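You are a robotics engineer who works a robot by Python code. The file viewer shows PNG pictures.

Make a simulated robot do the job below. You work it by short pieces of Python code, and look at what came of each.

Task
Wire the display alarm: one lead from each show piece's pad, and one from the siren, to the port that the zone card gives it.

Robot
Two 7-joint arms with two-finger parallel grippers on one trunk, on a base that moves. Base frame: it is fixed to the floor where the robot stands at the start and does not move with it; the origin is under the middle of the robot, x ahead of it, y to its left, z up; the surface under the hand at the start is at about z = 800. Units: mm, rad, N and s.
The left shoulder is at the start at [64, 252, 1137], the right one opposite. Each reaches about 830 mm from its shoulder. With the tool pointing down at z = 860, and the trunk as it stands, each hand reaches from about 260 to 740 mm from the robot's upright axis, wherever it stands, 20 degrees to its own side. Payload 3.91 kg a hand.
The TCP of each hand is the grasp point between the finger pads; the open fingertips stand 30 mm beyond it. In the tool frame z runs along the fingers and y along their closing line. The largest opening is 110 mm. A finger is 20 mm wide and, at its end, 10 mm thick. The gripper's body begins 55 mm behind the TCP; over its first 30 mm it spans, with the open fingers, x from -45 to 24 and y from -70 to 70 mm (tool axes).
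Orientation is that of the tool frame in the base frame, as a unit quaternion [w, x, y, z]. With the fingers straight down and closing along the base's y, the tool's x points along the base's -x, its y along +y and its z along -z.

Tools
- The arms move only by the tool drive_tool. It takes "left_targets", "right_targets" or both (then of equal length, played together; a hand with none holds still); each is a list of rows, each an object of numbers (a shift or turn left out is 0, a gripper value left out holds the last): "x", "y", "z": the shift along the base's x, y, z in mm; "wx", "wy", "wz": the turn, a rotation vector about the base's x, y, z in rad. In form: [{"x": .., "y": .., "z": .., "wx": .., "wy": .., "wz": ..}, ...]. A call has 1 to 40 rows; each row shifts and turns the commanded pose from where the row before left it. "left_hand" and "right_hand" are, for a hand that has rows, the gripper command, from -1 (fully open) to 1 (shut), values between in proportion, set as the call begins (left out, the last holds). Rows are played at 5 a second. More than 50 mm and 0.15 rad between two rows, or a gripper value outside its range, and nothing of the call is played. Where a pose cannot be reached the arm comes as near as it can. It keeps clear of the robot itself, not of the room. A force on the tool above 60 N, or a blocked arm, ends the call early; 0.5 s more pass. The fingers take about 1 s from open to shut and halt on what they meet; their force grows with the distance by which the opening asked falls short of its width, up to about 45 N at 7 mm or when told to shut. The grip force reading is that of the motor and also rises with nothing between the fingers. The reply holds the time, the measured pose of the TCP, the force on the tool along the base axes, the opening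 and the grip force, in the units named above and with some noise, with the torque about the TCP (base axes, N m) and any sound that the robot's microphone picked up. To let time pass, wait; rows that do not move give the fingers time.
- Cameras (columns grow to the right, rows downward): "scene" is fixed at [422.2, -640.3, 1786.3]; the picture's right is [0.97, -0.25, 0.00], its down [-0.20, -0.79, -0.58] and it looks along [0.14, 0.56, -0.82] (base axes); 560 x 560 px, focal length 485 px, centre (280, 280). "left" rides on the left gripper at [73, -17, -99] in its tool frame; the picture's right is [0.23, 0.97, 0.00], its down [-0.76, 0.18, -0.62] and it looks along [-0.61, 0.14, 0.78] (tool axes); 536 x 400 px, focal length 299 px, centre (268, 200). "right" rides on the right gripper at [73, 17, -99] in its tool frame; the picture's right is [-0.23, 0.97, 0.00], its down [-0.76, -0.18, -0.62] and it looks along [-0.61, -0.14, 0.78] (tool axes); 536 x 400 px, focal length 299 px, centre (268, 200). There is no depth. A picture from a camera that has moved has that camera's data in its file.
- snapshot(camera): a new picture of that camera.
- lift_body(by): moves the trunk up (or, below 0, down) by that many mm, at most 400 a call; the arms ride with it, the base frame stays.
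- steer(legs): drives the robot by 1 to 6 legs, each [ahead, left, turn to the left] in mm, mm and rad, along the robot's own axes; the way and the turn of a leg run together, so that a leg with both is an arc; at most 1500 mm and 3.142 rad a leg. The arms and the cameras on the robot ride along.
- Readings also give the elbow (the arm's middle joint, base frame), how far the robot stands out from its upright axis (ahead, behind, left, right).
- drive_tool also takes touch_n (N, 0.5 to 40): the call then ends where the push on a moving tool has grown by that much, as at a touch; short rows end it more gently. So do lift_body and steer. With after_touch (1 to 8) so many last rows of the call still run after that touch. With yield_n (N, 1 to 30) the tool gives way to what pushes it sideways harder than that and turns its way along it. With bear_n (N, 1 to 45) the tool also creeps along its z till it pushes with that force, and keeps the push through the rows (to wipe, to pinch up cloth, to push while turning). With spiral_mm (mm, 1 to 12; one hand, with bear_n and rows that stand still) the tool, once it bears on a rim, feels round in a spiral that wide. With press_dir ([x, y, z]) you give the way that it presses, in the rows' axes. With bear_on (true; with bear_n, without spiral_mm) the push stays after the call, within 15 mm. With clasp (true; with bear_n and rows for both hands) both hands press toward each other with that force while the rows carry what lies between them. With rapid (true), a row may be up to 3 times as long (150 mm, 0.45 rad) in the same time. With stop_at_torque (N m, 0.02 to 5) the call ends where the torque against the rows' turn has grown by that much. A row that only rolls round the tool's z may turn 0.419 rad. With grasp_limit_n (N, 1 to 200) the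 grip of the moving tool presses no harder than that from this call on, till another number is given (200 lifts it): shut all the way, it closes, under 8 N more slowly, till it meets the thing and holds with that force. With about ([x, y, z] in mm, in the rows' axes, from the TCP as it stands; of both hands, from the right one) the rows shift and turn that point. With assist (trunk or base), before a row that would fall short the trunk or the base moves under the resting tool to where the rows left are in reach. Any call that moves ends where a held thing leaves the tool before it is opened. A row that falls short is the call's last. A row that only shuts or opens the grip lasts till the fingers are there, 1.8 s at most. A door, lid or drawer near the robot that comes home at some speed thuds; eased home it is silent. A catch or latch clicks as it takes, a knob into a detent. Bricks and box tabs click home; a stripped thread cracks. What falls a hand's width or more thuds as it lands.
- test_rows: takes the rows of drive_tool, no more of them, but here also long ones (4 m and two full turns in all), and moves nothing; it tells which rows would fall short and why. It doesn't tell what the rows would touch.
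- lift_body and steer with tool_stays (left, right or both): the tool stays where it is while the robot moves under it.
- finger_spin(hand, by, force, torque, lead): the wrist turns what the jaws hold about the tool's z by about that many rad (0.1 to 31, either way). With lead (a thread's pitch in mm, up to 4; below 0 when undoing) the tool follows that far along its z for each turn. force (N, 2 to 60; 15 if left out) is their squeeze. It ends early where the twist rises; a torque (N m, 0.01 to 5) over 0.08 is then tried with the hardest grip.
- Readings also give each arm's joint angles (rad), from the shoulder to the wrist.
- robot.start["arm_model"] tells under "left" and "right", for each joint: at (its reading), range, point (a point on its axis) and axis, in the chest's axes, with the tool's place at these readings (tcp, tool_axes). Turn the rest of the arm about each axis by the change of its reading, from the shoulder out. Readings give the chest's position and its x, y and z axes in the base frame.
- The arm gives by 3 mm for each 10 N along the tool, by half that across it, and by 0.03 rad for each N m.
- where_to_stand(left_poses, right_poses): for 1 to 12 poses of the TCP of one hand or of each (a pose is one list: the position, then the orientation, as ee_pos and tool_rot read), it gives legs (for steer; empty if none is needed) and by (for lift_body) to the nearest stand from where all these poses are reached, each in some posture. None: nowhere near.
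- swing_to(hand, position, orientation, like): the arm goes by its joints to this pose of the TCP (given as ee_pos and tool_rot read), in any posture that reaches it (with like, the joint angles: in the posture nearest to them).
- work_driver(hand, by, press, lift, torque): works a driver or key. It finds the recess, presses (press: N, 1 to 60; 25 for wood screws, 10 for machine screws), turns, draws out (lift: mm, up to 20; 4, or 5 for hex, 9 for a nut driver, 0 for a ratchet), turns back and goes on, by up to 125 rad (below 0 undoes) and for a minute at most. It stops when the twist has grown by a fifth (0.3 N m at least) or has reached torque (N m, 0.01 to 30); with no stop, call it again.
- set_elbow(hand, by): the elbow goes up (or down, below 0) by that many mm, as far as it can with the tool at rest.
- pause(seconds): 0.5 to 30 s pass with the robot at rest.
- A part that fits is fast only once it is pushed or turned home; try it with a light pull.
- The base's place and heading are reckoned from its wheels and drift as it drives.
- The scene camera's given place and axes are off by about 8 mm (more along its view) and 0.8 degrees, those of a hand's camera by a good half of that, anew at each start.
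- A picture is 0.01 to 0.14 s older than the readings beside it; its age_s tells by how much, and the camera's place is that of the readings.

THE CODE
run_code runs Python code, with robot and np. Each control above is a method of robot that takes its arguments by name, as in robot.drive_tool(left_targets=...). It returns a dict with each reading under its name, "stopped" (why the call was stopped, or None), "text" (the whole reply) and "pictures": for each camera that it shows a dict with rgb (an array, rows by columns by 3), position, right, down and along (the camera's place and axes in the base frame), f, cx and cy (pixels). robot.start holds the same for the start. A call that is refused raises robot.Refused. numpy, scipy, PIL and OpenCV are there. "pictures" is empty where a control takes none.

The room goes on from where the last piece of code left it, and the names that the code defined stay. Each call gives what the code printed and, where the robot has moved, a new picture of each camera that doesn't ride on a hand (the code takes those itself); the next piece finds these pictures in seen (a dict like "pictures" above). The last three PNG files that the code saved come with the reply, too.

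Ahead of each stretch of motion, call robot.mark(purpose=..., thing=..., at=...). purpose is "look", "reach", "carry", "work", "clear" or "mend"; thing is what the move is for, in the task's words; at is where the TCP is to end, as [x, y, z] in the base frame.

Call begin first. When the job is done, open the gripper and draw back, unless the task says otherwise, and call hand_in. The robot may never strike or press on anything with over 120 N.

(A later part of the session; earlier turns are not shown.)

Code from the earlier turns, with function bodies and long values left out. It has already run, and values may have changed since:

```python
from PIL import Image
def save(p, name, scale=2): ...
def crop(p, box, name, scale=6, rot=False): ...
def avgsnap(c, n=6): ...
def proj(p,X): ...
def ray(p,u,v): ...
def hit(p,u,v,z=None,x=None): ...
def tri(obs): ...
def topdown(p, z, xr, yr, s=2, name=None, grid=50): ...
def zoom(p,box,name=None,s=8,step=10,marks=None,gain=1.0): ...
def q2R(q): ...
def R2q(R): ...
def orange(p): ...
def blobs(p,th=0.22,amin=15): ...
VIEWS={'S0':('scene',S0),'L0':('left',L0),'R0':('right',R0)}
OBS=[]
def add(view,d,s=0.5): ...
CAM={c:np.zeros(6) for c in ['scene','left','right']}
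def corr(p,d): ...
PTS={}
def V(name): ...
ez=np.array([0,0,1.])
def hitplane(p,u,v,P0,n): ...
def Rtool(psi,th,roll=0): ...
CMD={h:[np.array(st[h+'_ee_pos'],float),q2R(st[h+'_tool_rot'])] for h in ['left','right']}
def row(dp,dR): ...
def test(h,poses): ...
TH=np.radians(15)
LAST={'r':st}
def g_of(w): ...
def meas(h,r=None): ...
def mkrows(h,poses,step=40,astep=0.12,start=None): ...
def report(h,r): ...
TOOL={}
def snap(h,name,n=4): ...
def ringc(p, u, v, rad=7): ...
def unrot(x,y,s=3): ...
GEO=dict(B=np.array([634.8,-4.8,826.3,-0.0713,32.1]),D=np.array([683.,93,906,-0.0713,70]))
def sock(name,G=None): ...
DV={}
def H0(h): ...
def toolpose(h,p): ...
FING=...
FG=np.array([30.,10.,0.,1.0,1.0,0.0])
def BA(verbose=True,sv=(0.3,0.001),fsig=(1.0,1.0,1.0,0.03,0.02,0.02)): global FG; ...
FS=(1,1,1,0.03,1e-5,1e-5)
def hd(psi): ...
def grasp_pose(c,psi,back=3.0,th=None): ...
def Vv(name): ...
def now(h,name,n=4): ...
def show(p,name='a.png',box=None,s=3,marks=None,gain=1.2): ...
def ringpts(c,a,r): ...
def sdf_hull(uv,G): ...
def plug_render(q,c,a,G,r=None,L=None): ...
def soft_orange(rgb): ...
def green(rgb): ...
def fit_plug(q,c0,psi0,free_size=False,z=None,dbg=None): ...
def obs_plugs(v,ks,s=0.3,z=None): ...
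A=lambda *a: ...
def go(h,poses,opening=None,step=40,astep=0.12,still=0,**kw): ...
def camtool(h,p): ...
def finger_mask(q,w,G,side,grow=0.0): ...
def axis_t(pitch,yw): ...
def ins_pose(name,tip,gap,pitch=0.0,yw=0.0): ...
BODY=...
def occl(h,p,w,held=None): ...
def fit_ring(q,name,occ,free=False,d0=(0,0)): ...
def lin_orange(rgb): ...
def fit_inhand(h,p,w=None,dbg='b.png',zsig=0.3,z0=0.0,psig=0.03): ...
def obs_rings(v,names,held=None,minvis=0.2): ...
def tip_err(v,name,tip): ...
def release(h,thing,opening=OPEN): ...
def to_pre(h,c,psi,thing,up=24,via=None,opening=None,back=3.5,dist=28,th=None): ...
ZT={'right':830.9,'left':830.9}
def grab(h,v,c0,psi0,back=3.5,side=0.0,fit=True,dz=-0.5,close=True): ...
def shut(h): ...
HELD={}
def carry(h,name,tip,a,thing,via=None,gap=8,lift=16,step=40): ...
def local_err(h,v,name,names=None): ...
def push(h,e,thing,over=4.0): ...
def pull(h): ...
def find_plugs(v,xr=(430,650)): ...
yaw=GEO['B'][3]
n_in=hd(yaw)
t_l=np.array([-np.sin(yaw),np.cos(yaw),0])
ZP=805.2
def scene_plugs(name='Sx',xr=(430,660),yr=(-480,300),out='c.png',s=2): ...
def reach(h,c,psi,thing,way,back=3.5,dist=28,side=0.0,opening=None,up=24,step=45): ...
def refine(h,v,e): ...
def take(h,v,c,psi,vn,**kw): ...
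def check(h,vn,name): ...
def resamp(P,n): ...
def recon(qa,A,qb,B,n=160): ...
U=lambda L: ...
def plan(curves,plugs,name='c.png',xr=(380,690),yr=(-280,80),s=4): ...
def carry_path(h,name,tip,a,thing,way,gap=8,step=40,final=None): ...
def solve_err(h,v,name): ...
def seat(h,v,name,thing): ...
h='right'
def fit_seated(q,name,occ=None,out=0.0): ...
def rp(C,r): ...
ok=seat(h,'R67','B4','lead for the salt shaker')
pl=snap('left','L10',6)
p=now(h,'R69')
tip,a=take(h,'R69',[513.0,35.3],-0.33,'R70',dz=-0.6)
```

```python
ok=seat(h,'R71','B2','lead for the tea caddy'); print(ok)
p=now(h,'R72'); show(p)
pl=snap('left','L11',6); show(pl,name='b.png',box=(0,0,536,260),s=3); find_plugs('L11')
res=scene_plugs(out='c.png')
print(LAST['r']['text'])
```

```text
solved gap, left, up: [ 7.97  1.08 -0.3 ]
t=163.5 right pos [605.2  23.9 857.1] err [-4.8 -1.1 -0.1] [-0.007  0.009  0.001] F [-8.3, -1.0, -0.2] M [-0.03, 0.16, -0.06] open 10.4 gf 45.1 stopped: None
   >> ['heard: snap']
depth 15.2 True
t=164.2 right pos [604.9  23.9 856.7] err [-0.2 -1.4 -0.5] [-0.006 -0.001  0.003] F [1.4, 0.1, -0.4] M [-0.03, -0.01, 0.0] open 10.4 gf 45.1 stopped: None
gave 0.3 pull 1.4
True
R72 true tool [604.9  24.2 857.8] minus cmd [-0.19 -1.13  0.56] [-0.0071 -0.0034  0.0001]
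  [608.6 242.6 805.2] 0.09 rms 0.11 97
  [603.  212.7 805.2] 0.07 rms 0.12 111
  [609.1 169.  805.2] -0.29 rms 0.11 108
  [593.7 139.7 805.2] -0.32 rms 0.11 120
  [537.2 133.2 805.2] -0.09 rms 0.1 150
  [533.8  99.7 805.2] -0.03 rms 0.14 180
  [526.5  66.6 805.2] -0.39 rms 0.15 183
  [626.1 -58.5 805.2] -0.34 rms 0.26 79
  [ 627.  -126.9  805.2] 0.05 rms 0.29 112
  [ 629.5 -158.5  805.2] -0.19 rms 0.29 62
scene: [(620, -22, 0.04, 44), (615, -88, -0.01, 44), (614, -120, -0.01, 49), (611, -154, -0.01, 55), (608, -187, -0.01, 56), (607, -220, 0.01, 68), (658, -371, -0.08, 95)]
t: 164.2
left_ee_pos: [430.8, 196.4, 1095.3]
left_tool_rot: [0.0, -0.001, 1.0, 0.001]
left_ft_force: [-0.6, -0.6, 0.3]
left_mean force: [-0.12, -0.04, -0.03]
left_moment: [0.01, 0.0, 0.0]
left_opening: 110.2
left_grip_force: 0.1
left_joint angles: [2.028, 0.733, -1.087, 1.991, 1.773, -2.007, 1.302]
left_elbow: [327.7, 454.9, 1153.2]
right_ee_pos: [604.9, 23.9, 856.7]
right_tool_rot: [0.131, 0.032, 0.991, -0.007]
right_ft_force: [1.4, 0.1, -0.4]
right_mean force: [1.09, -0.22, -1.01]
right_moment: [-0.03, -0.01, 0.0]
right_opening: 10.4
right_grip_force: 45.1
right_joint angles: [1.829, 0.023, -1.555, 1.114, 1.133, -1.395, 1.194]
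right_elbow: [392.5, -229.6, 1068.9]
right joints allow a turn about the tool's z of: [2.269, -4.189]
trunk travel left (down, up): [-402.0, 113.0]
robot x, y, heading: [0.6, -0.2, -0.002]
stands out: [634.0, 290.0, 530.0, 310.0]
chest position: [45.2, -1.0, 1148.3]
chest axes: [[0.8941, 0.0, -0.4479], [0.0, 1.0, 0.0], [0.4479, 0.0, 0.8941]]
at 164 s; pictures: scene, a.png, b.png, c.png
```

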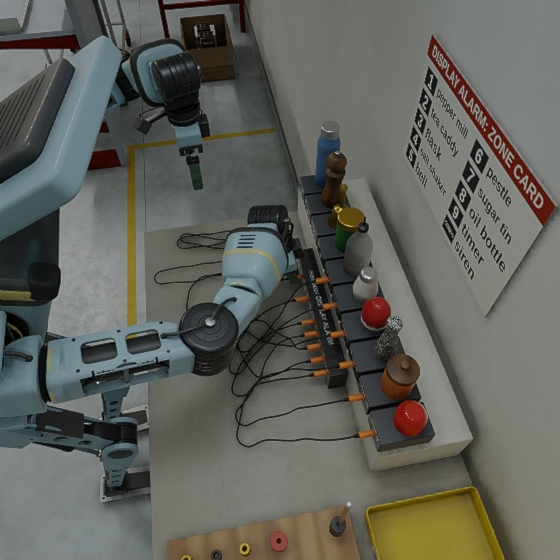

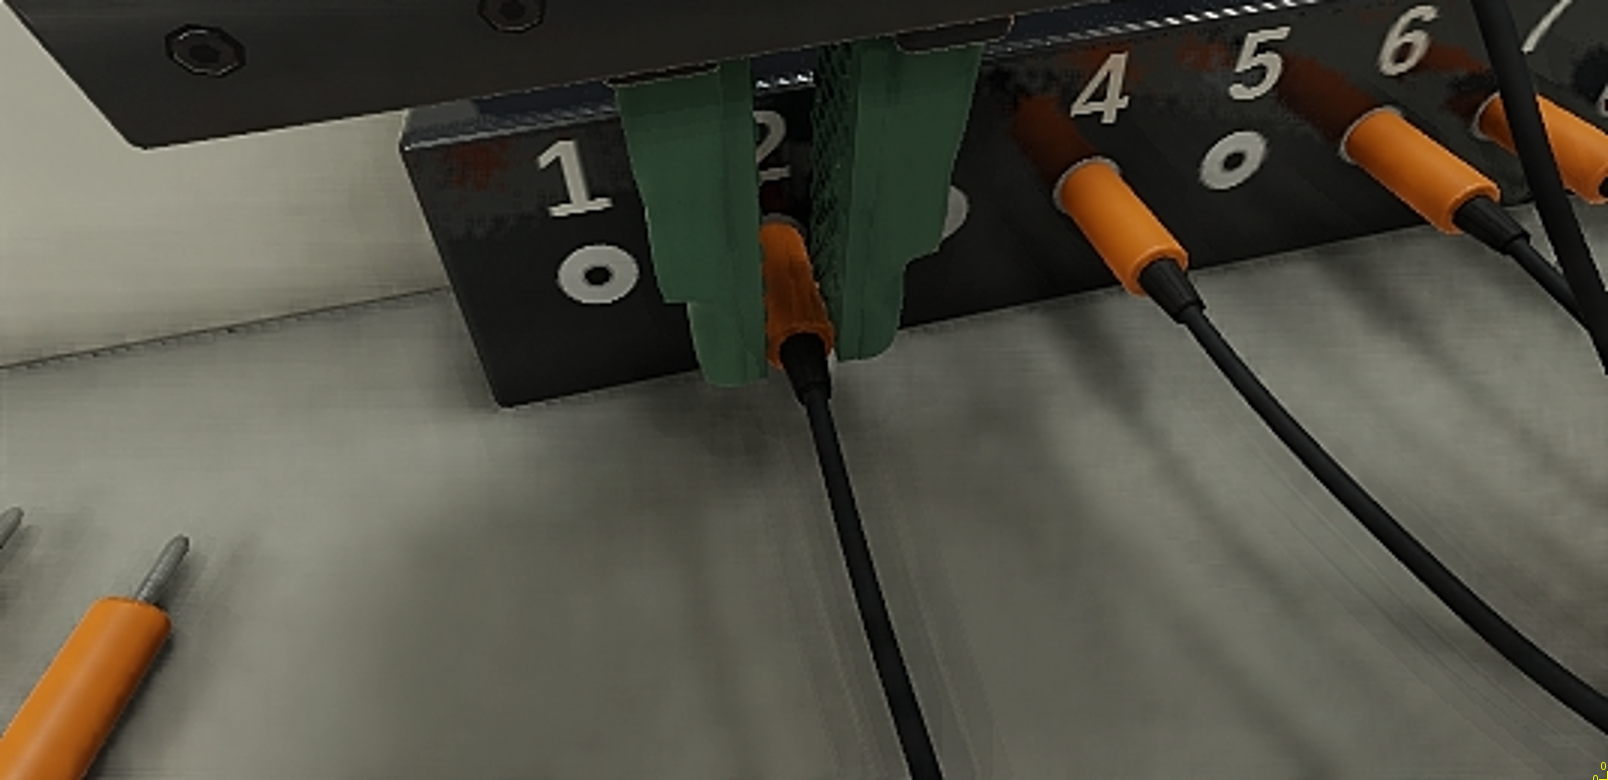

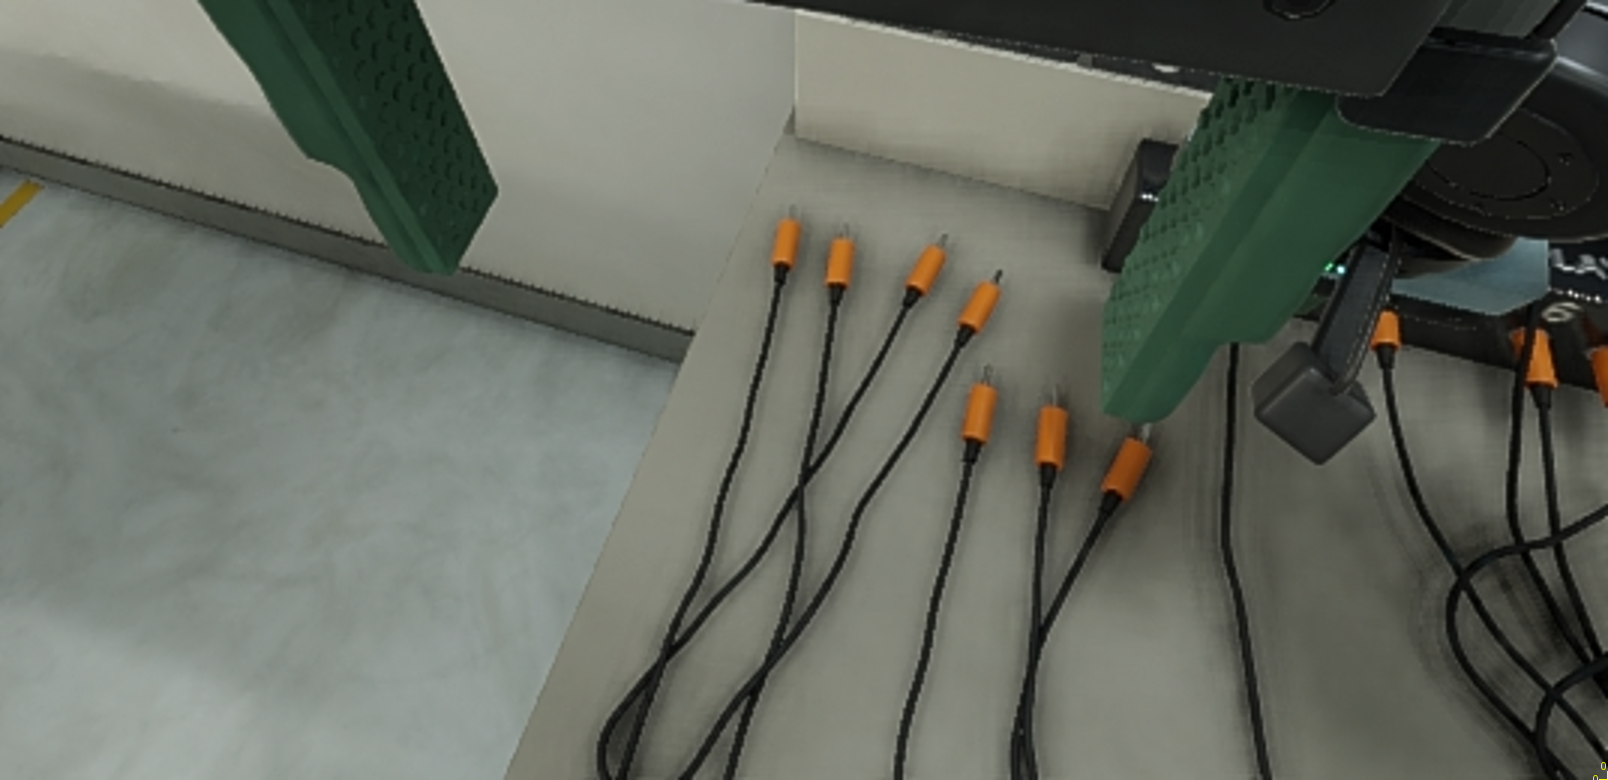

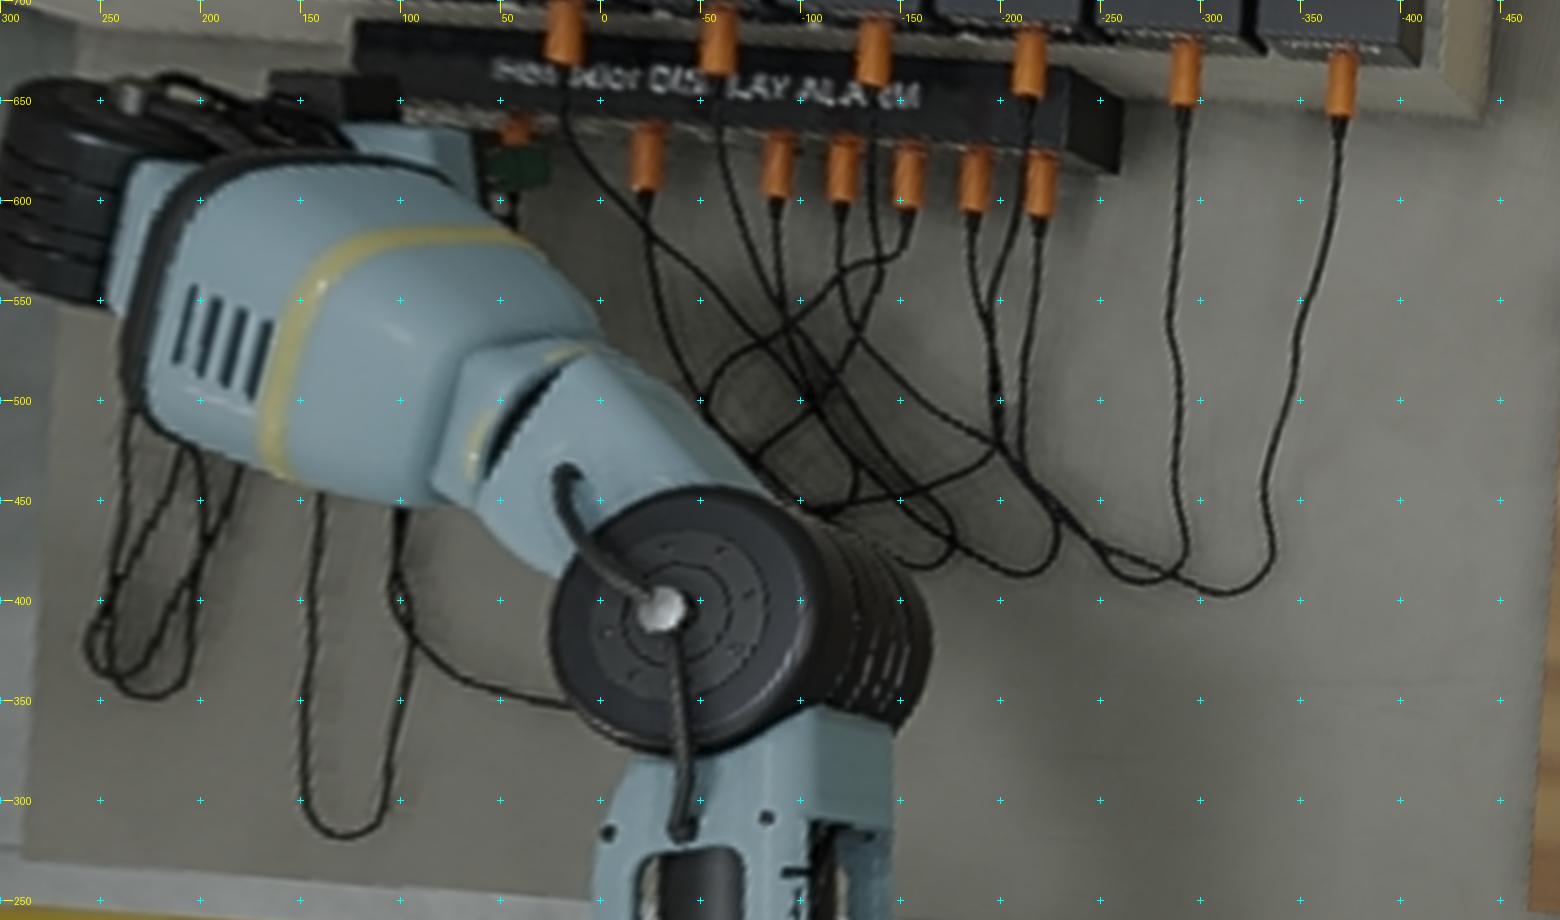

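```python
def test2(pl,pr):
    rows={}
    for hh,poses in (('left',pl),('right',pr)):
        p,R=CMD[hh]; rr=[]
        for p2,R2 in poses:
            rr.append(row(np.array(p2)-p,R2@R.T)); p,R=np.array(p2,float),R2
        rows[hh+'_targets']=rr
    return robot.test_rows(**rows)['text']
tipL=np.array([-31.2,0,35.9])
park=(np.array([470,-300,1020.]),Rtool(0,0.1))
def insR(name,tip,gap,roll=0.0):
    R=Rtool(yaw,TH,roll); return sock(name)-gap*n_in-R@tip,R
for nm,roll in [('B5',0),('B5',-0.15),('B5',-0.26),('B3',0),('B1',0),('D4',0),('D3',0),('D2',0),('D1',0)]:
    tp,R=insR(nm,tipL,-20,roll); t0,_=insR(nm,tipL,25,roll)
    print(nm,roll,np.round(tp),test2([CMD['left'],(np.array([520,100,900.]),Rtool(0,TH)),(t0,R),(tp,R)],[park]*4)[:300])
for nm,c,ps in [('P7',[526.4,66],-0.39),('P6',[534,100],-0.03),('P5',[538,134],-0.06),('P4',[595,140],-0.3),('P3',[610,170],-0.27),('P2',[603,213],0.08),('P1',[608.4,243],0.09)]:
    tp,R=grasp_pose([*c,ZP],ps,3.5); print(nm,test2([CMD['left'],(np.array([520,100,900.]),Rtool(0,TH)),(tp,R)],[park]*3)[:200])
print(FING); print(FG,FS); print(CAM)
print([ (o[0],o[1]) for o in OBS if VIEWS[o[0]][0]=='left'])
```

```text
B5 0 [604. -72. 858.] every row is in reach
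B5 -0.15 [605. -68. 858.] every row is in reach
B5 -0.26 [605. -65. 857.] every row is in reach
B3 0 [609.  -8. 858.] every row is in reach
B1 0 [613.  56. 858.] every row is in reach
D4 0 [650.  13. 942.] every row is in reach
D3 0 [655.  81. 942.] every row is in reach
D2 0 [659. 150. 942.] every row is in reach
D1 0 [664. 219. 942.] every row is in reach
P7 every row is in reach
P6 every row is in reach
P5 every row is in reach
P4 every row is in reach
P3 every row is in reach
P2 every row is in reach
P1 every row is in reach
[('left', 110.2, 1, -1, 168.8, 122.5), ('left', 110.2, -1, -1, 168.5, 157.5), ('left', 110.2, 1, 1, 384.5, 168.2), ('left', 110.2, -1, 1, 370, 196), ('right', 109.8, 1, -1, 165.5, 158), ('right', 109.8, -1, -1, 181, 187), ('right', 109.8, 1, 1, 383, 112.5), ('right', 109.8, -1, 1, 382.3, 149.5), ('right', 27.3, 1, -1, 240.8, 142.8), ('right', 27.3, 1, 1, 296.3, 131.2), ('right', 27.3, -1, -1, 251.5, 174.5)]
[29.74113968  9.85186595  0.85101657  1.00895709  0.99999997 -0.00000001] (1, 1, 1, 0.03, 1e-05, 1e-05)
{'scene': array([-5.77076643,  0.70991546,  1.43683355,  0.00573688, -0.0058393 ,  0.00497832]), 'left': array([-5.1605601 , -1.46670894, -8.68545048,  0.00386526, -0.00060803,  0.00152986]), 'right': array([-1.8727623 ,  1.91038336, -9.1279514 , -0.00528178, -0.00277338, -0.00478727])}
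[('L0', 'B6'), ('L0', 'B5'), ('L0', 'B4'), ('L0', 'boxLT'), ('L0', 'boxLTb'), ('L0', 'stepLB'), ('L0', 'D5'), ('L0', 'P1'), ('L0', 'P2'), ('L0', 'P3'), ('L0', 'P4'), ('L0', 'P5'), ('L0', 'P6'), ('L0', 'P7'), ('L0', 'P8'), ('L0', 'P9'), ('L0', 'P10'), ('L0', 'P11')]
at 164 s; pictures: scene
```

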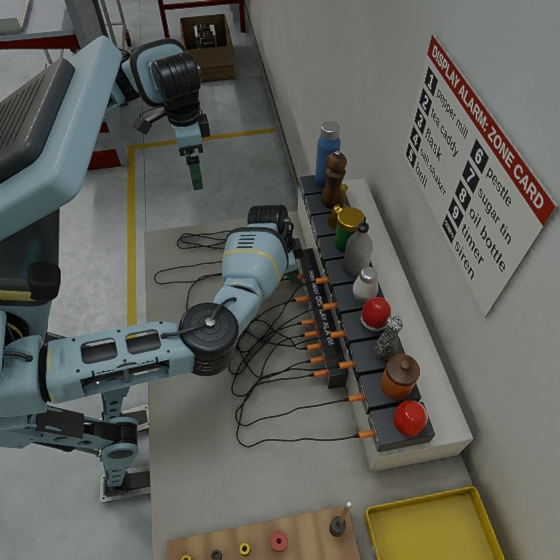

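```python
release('right','lead for the tea caddy',opening=24)
p0,Rc=CMD['right']
robot.mark(purpose='clear',thing='lead for the tea caddy',at=[450,-310,1030])
go('right',[(p0-26*Rc[:,2]-4*n_in,Rc,26),(np.array([560,8,945.]),Rc,45),(np.array([525,-70,990.]),Rc,45)])
tp,R=grasp_pose([534,100,ZP],-0.04,3.5); pre=tp-36*R[:,2]
robot.mark(purpose='reach',thing='lead for the bell',at=list(np.round(tp,0)))
rl,el=mkrows('left',[(np.array([445,185,1060.]),Rtool(0,0.06),25),(pre+[-6,8,40],R,42),(pre,R,22)])
rr,er=mkrows('right',[(np.array([450,-310,1030.]),Rtool(yaw,TH),45)])
rr+=[dict(x=0.0)]*(len(rl)-len(rr)); print(len(rl),len(rr))
print(robot.test_rows(left_targets=rl,right_targets=rr)['text'])
r=robot.drive_tool(left_targets=rl,right_targets=rr,left_hand=g_of(24),right_hand=-1); LAST['r']=r
CMD['left']=list(el); CMD['right']=list(er)
report('left',r); report('right',r)
h='left'
p=now(h,'L12'); show(p); find_plugs('L12')
res=scene_plugs(out='c.png')
```

```text
t=165.0 right pos [604.7  24.7 856.8] err [-0.4 -0.6 -0.4] [-0.006 -0.003  0.003] F [-0.5, -0.4, -0.2] M [0.0, 0.0, -0.01] open 23.6 gf 0.2 stopped: None
t=166.9 right pos [524.7 -70.  991.7] err [-0.3  0.   1.7] [-0.002  0.001  0.004] F [0.2, 0.1, -0.3] M [-0.01, 0.0, 0.01] open 23.6 gf 0.1 stopped: None
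9 9
every row is in reach
t=169.1 left pos [515.9  99.4 864.7] err [ 1.7 -1.4 -1.4] [0.003 0.005 0.   ] F [0.0, -0.6, -0.5] M [-0.01, 0.04, 0.01] open 24.2 gf 0.0 stopped: None
t=169.1 right pos [ 449.6 -310.4 1030.9] err [-0.4 -0.4  0.9] [-0.004  0.001  0.004] F [-0.3, -0.3, 0.6] M [0.01, 0.01, 0.0] open 109.4 gf 0.0 stopped: None
L12 true tool [515.1  98.5 865.2] minus cmd [ 0.92 -2.25 -0.87] [-0.0001  0.004   0.0001]
  [609.7 243.2 805.2] 0.08 rms 0.13 327
  [604.2 212.9 805.2] 0.08 rms 0.12 317
  [537.9 132.9 805.2] -0.07 rms 0.11 376
  [534.3  99.7 805.2] -0.03 rms 0.1 645
  [526.8  66.  805.2] -0.39 rms 0.1 761
scene: [(605, 216, 0.11, 29), (609, 172, -0.36, 28), (595, 143, -0.26, 27), (528, 70, -0.42, 34), (623, 43, 0.0, 40), (620, -23, 0.08, 45), (616, -88, 0.04, 49), (614, -120, -0.01, 53), (611, -154, -0.04, 56), (608, -187, -0.02, 54), (607, -220, 0.01, 68), (658, -371, -0.06, 91)]
at 169 s; pictures: scene, a.png, c.png
```

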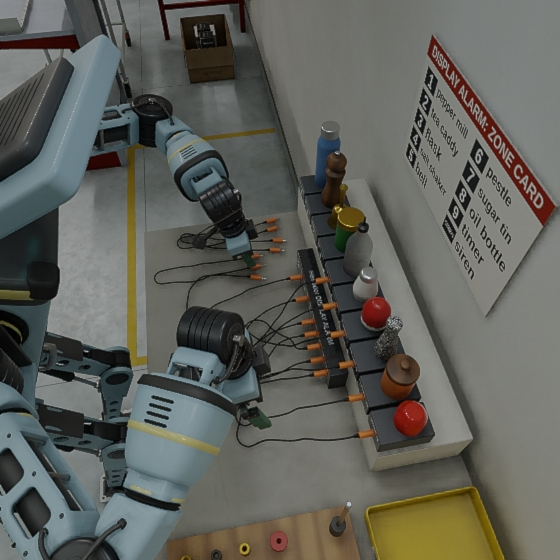

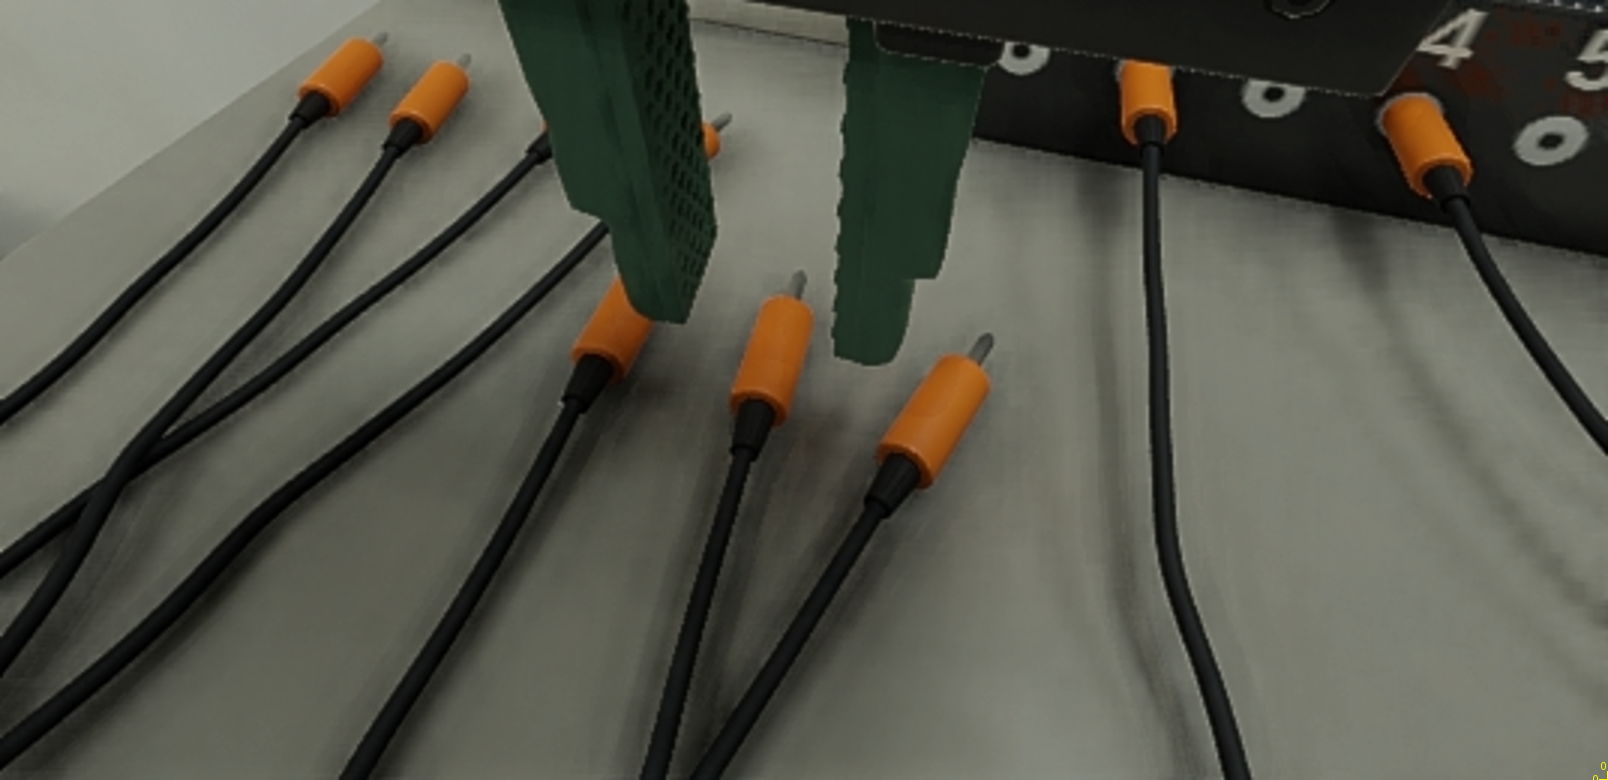

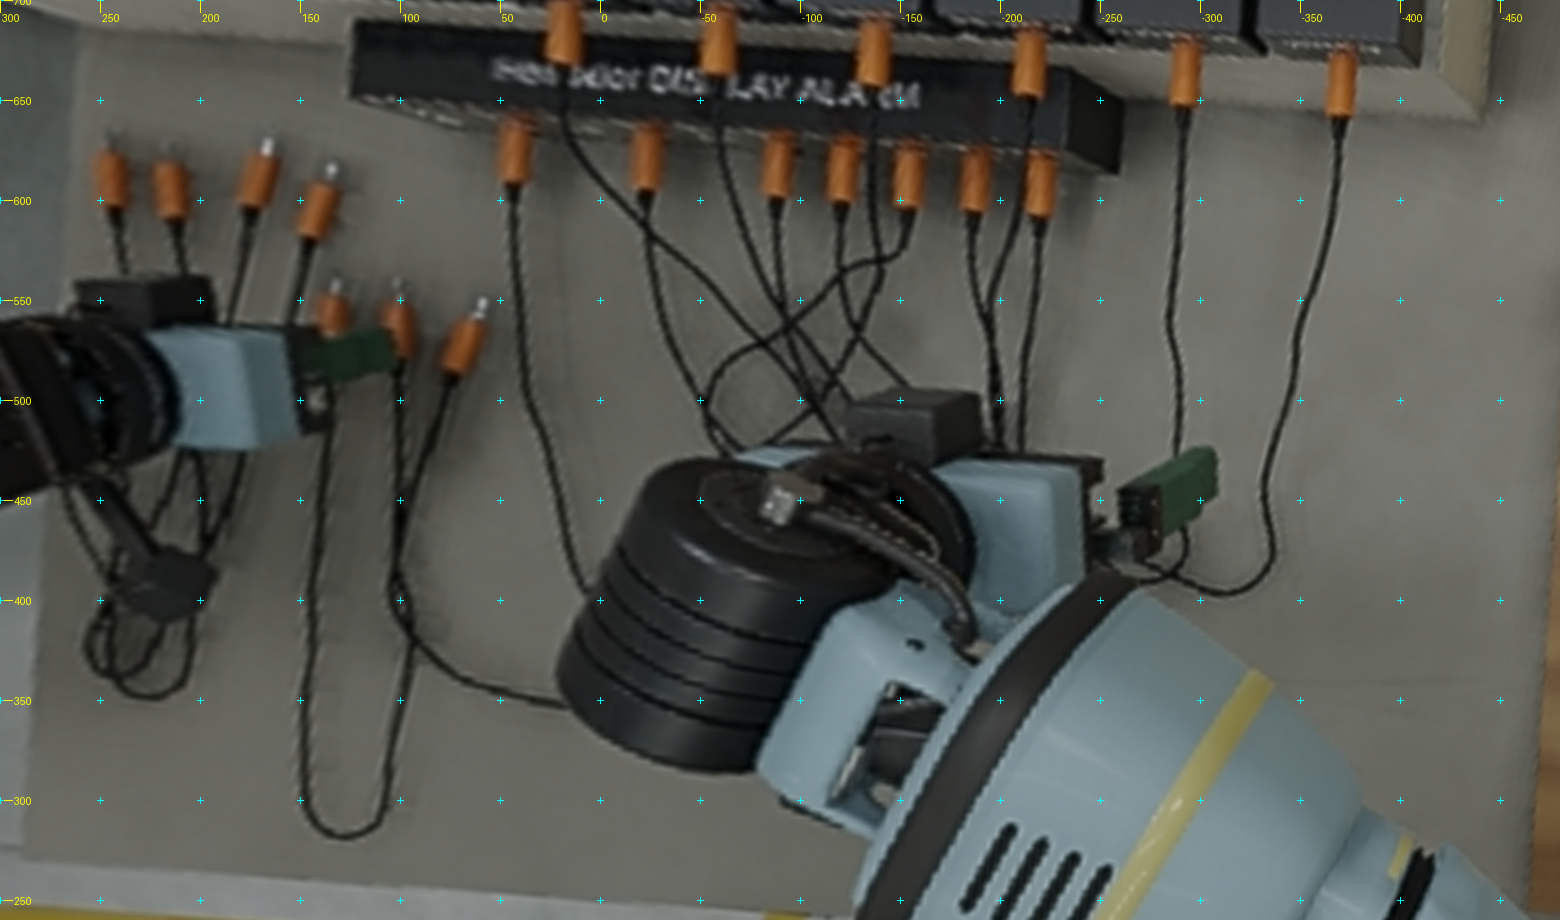

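```python
p=VIEWS['L12'][1]
qt=camtool('left',p); w=24.2
cs={(sx,sy):proj(qt,np.array([sx*FG[1],sy*(w*FG[3]+FG[2])/2,FG[0]])) for sx in(1,-1) for sy in(1,-1)}
print(cs)
zoom(p,(225,125,335,200),'a.png',s=14,step=5,marks=list(cs.values()),gain=1.7)
pr=VIEWS['R69'][1]; qr=camtool('right',pr); w=24.5
cr={(sx,sy):proj(qr,np.array([sx*FG[1],sy*(w*FG[3]+FG[2])/2,FG[0]])) for sx in(1,-1) for sy in(1,-1)}
zoom(pr,(210,115,320,190),'b.png',s=14,step=5,marks=list(cr.values()),gain=1.7)
print(BODY)
occ=occl('left',p,24.2)
for n in ['B1','B3','B5']: print(n,fit_ring(V('L12'),n,occ))
im=p['rgb'].copy(); im[occ]=im[occ]//2+np.array([100,0,0],np.uint8); Image.fromarray(im).resize((1072,800)).save('c.png')
```

```text
{(1, 1): array([306.86961652, 151.27177612]), (1, -1): array([258.20995654, 141.13031748]), (-1, 1): array([295.9520802 , 182.30030024]), (-1, -1): array([250.66151912, 173.59538148])}
{'right': array([[  0, 340],
       [ 62, 273],
       [490, 209],
       [536, 258],
       [536, 400],
       [  0, 400]]), 'left': array([[  0, 330],
       [ 72, 226],
       [497, 285],
       [536, 335],
       [536, 400],
       [  0, 400]])}
B1 (array([-1.29525016,  0.45018592]), np.float64(0.06507419883007783), np.float64(0.23845389446313872), array([195.46275511, 243.03523786]))
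B3 (array([-1.57845398,  0.30852267]), np.float64(0.07052875223291526), np.float64(0.6808064637561453), array([111.40824297, 228.67962403]))
B5 (array([-2.07426505,  0.24625421]), np.float64(0.08720268135921447), np.float64(1.0338498145095798), array([ 19.05801733, 213.00679552]))
at 169 s; pictures: a.png, b.png, c.png
```

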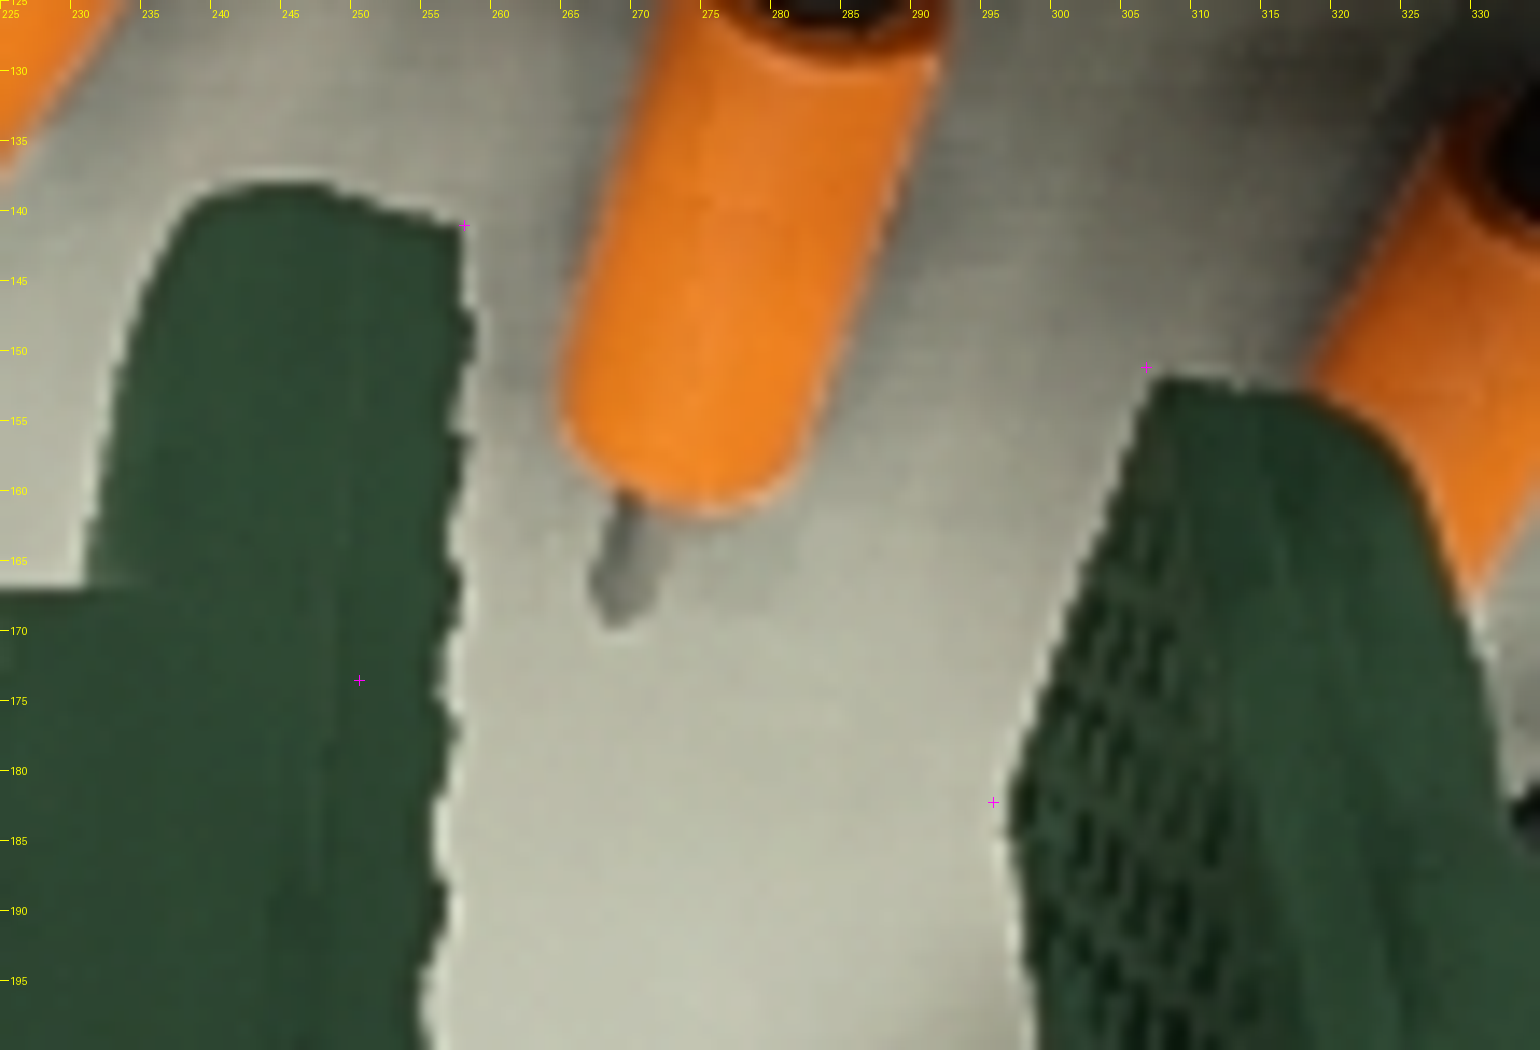

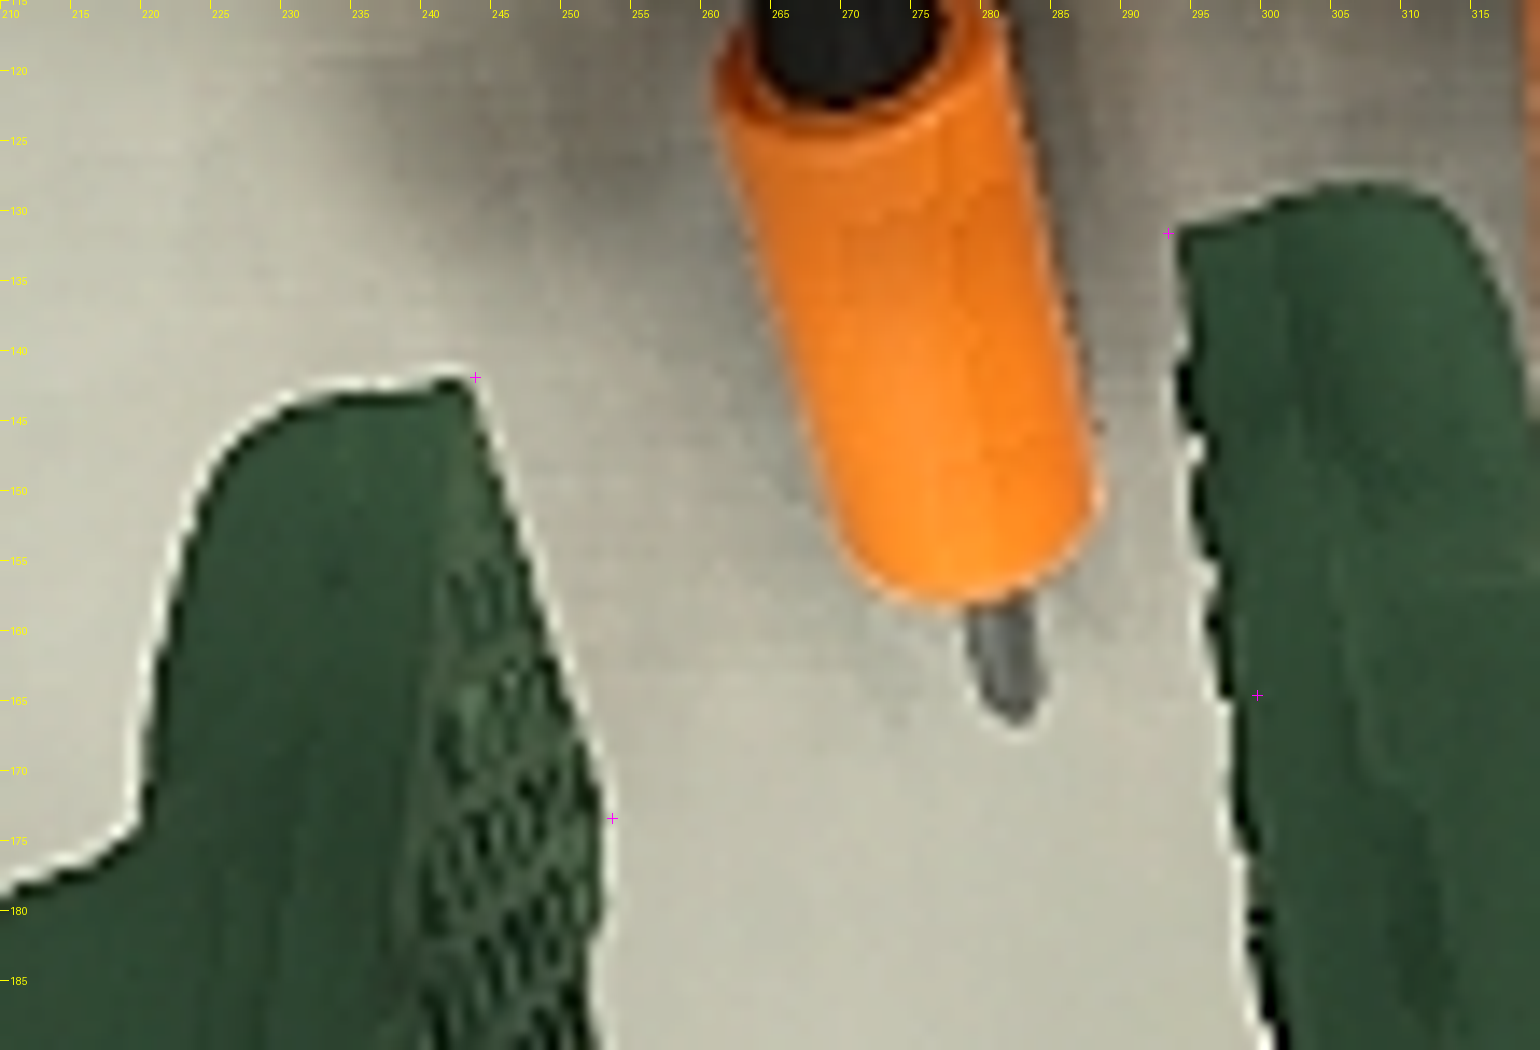

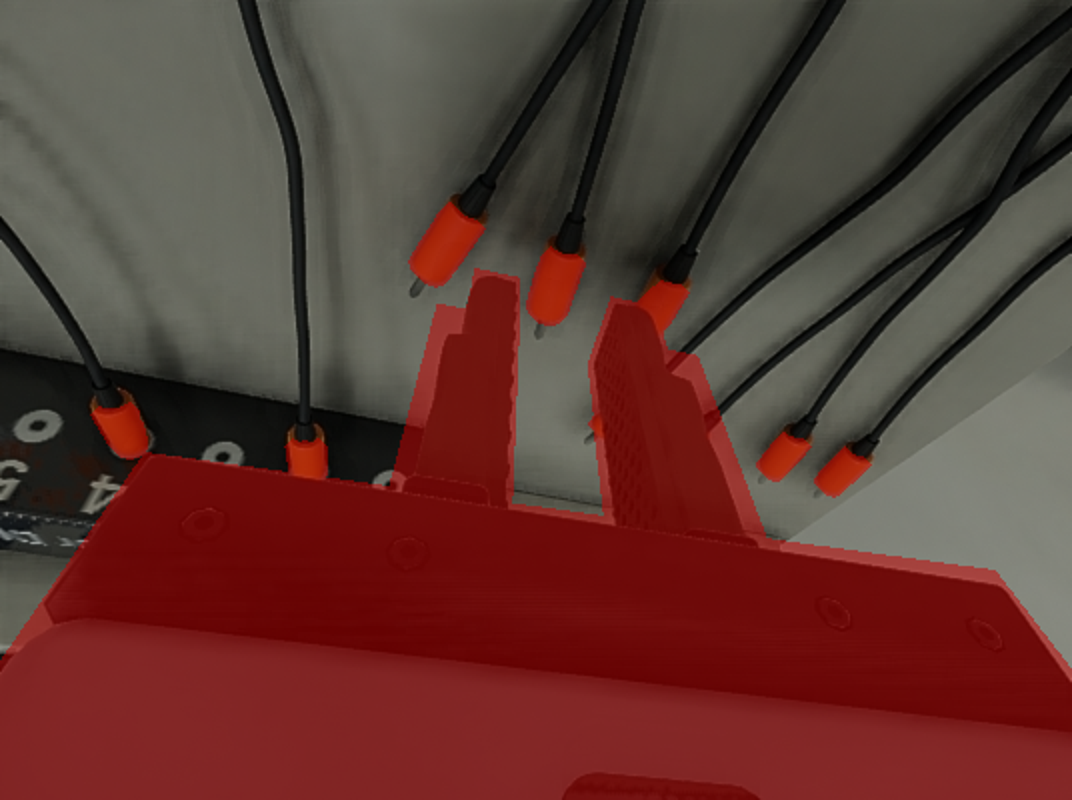

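```python
import copy
BK=copy.deepcopy((CAM,GEO,PTS,DV,FG,OBS,FING))
FING+= [('left',24.2,1,-1,257.9,141.3),('left',24.2,1,1,307.3,151.8),('left',24.2,-1,1,296.8,182.6)]
o=obs_rings('L12',['B1','B3','B5'])
for v in ['L11','L12']:
    for nm,c,ps in [('P1',[609,243],0.09),('P2',[603.5,213],0.08),('P3',[609,169],-0.28),('P4',[594,140],-0.32),('P6b',[534,99.7],-0.03),('P7b',[526.6,66],-0.39)]:
        if v=='L12' and nm in('P3','P4'): continue
        cc,pp,e,_=fit_plug(V(v),[*c,ZP],ps); uv=proj(V(v),cc); OBS.append((v,nm,uv[0],uv[1],0.35))
        if nm not in PTS: PTS[nm]=cc.copy()
for v in ['R65','R69']:
    for nm,c,ps in [('P3',[609,169],-0.28),('P4',[594,140],-0.32)]:
        cc,pp,e,_=fit_plug(V(v),[*c,ZP],ps); uv=proj(V(v),cc); OBS.append((v,nm,uv[0],uv[1],0.4))
s=BA(fsig=FS,sv=(0.6,0.002))
print(BK[1]); find_plugs('L12')
```

```text
rings {'B1': ([-1.3, 0.45], 0.24), 'B3': ([-1.58, 0.31], 0.68), 'B5': ([-2.07, 0.25], 1.03)}
cost 49.8 n 613 zp 805.25 0.92 F [29.618  9.811  1.185  1.004  1.     0.   ] [0.898 0.112 0.326 0.007 0.    0.   ]
scene [-5.7  0.7  1.7] [ 0.0057 -0.0058  0.0051] [4.7103 4.6564 3.1419 0.0039 0.004  0.0035]
left [-5.4 -1.6 -8.2] [0.0037 0.0006 0.0006] [0.3624 0.6842 0.9792 0.0023 0.002  0.0014]
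right [-1.9  2.1 -9.2] [-0.0049 -0.0027 -0.0046] [0.21   0.5985 0.8799 0.0016 0.0011 0.0009]
B [628.1825  -9.4164 831.5737  -0.069   31.9778] [0.656 0.254 0.851 0.001 0.041]
D [674.4064  80.0363 915.4884  -0.0689  68.9703] [0.718 0.356 0.855 0.001 0.087]
R6 [-0.22  0.61  0.14] [-0.0009  0.0001  0.0017]
R63 [ 0.3   0.58 -0.48] [-0.0007  0.0012  0.0007]
R65 [ 0.11 -0.37 -0.12] [ 0.0009  0.0005 -0.0006]
R67 [-0.55  0.21  0.27] [-0.0005 -0.0014 -0.0001]
R69 [ 0.25  0.27 -0.09] [-0.0006  0.0006  0.0006]
R71 [-0.31 -0.3  -0.39] [ 0.0006 -0.001   0.0003]
{'B': array([628.00568495,  -9.28839753, 831.58861367,  -0.06876171,  31.98422328]), 'D': array([674.08647679,  80.12250078, 915.60967209,  -0.06868366,  68.94308507]), 'zp': np.float64(805.1535762103133)}
  [609.3 242.9 805.2] 0.08 rms 0.13 327
  [603.9 212.7 805.2] 0.08 rms 0.13 317
  [537.9 132.8 805.2] -0.07 rms 0.11 376
  [534.3  99.6 805.2] -0.03 rms 0.1 645
  [526.9  66.  805.2] -0.39 rms 0.1 761
at 169 s; pictures: none, as the robot has not moved
```

```python
def grab(h,v,c0,psi0,back=3.5,side=0.0,fit=True,dz=-0.5,close=True,opening=None):
    if fit:
        c,psi,e,_=fit_plug(V(v),[c0[0],c0[1],ZP],psi0); print('plug',np.round(c,1),round(psi,3),round(e,2))
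        assert e<0.25 and np.linalg.norm(c[:2]-np.array(c0[:2]))<12
    else: c,psi=np.array([c0[0],c0[1],ZP]),psi0
    tp,R=grasp_pose(c,psi,back); tp=tp+side*hd(psi+np.pi/2)
    t0,Rr=TOOL[v]; tgt=tp+CMD[h][0]-t0; tgt[2]=ZT[h]+dz
    r=go(h,[(tgt-14*R[:,2],R,14),(tgt-4*R[:,2],R,10),(tgt,R,4)],still=1,opening=opening)
    if close: return shut(h)
    return r
def carry2(h,name,tip,a,thing,way,final,gap=8,roll=0.0):
    HELD[h]=(tip,a)
    pi_,Ri=insR(name,tip,gap,roll)
    robot.mark(purpose='carry',thing=thing,at=list(np.round(pi_+(gap+15)*n_in,0)))
    path=[(np.array(w[:3],float),Rtool(w[3],TH,w[4]),w[5]) for w in way]
    path+=[(pi_+f[0]*n_in+f[1]*t_l+f[2]*ez,Ri,f[3]) for f in final]+[(pi_,Ri,14)]
    return go(h,path,astep=0.14)
tip,a=take(h,'L12',[534.3,99.6],-0.03,'L13',dz=0.3,opening=20.5,side=0.4)
tip,a,xh=fit_inhand(h,VIEWS['L13'][1],dbg='b.png'); show(VIEWS['L13'][1])
```

```text
plug [534.3  99.6 805.2] -0.029 0.1
t=170.3 left pos [522.6  99.9 831.7] err [-0.3 -2.7  0.5] [-0.    -0.003 -0.002] F [0.0, 0.0, 2.1] M [0.03, 0.02, 0.0] open 20.1 gf 0.1 stopped: None
t=171.1 left pos [522.4 100.4 831.7] err [-0.5 -2.2  0.2] [-0.002 -0.003 -0.004] F [-0.6, 0.3, 0.8] M [0.0, 0.0, -0.02] open 10.5 gf 44.9 stopped: None
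L13 true tool [522.1 102.  831.5] minus cmd [-0.81 -0.62 -0.01] [-0.0025 -0.0041 -0.0021]
in hand: ahead 5.61 y 0.08 up 0.01 pitch 0.006 yaw 0.000 rms 0.064 tip [-32.42   0.08  35.86] px [264.7 202.7]
in hand: ahead 5.61 y 0.08 up 0.01 pitch 0.006 yaw 0.000 rms 0.064 tip [-32.42   0.08  35.86] px [264.7 202.7]
at 171 s; pictures: scene, b.png, a.png
```

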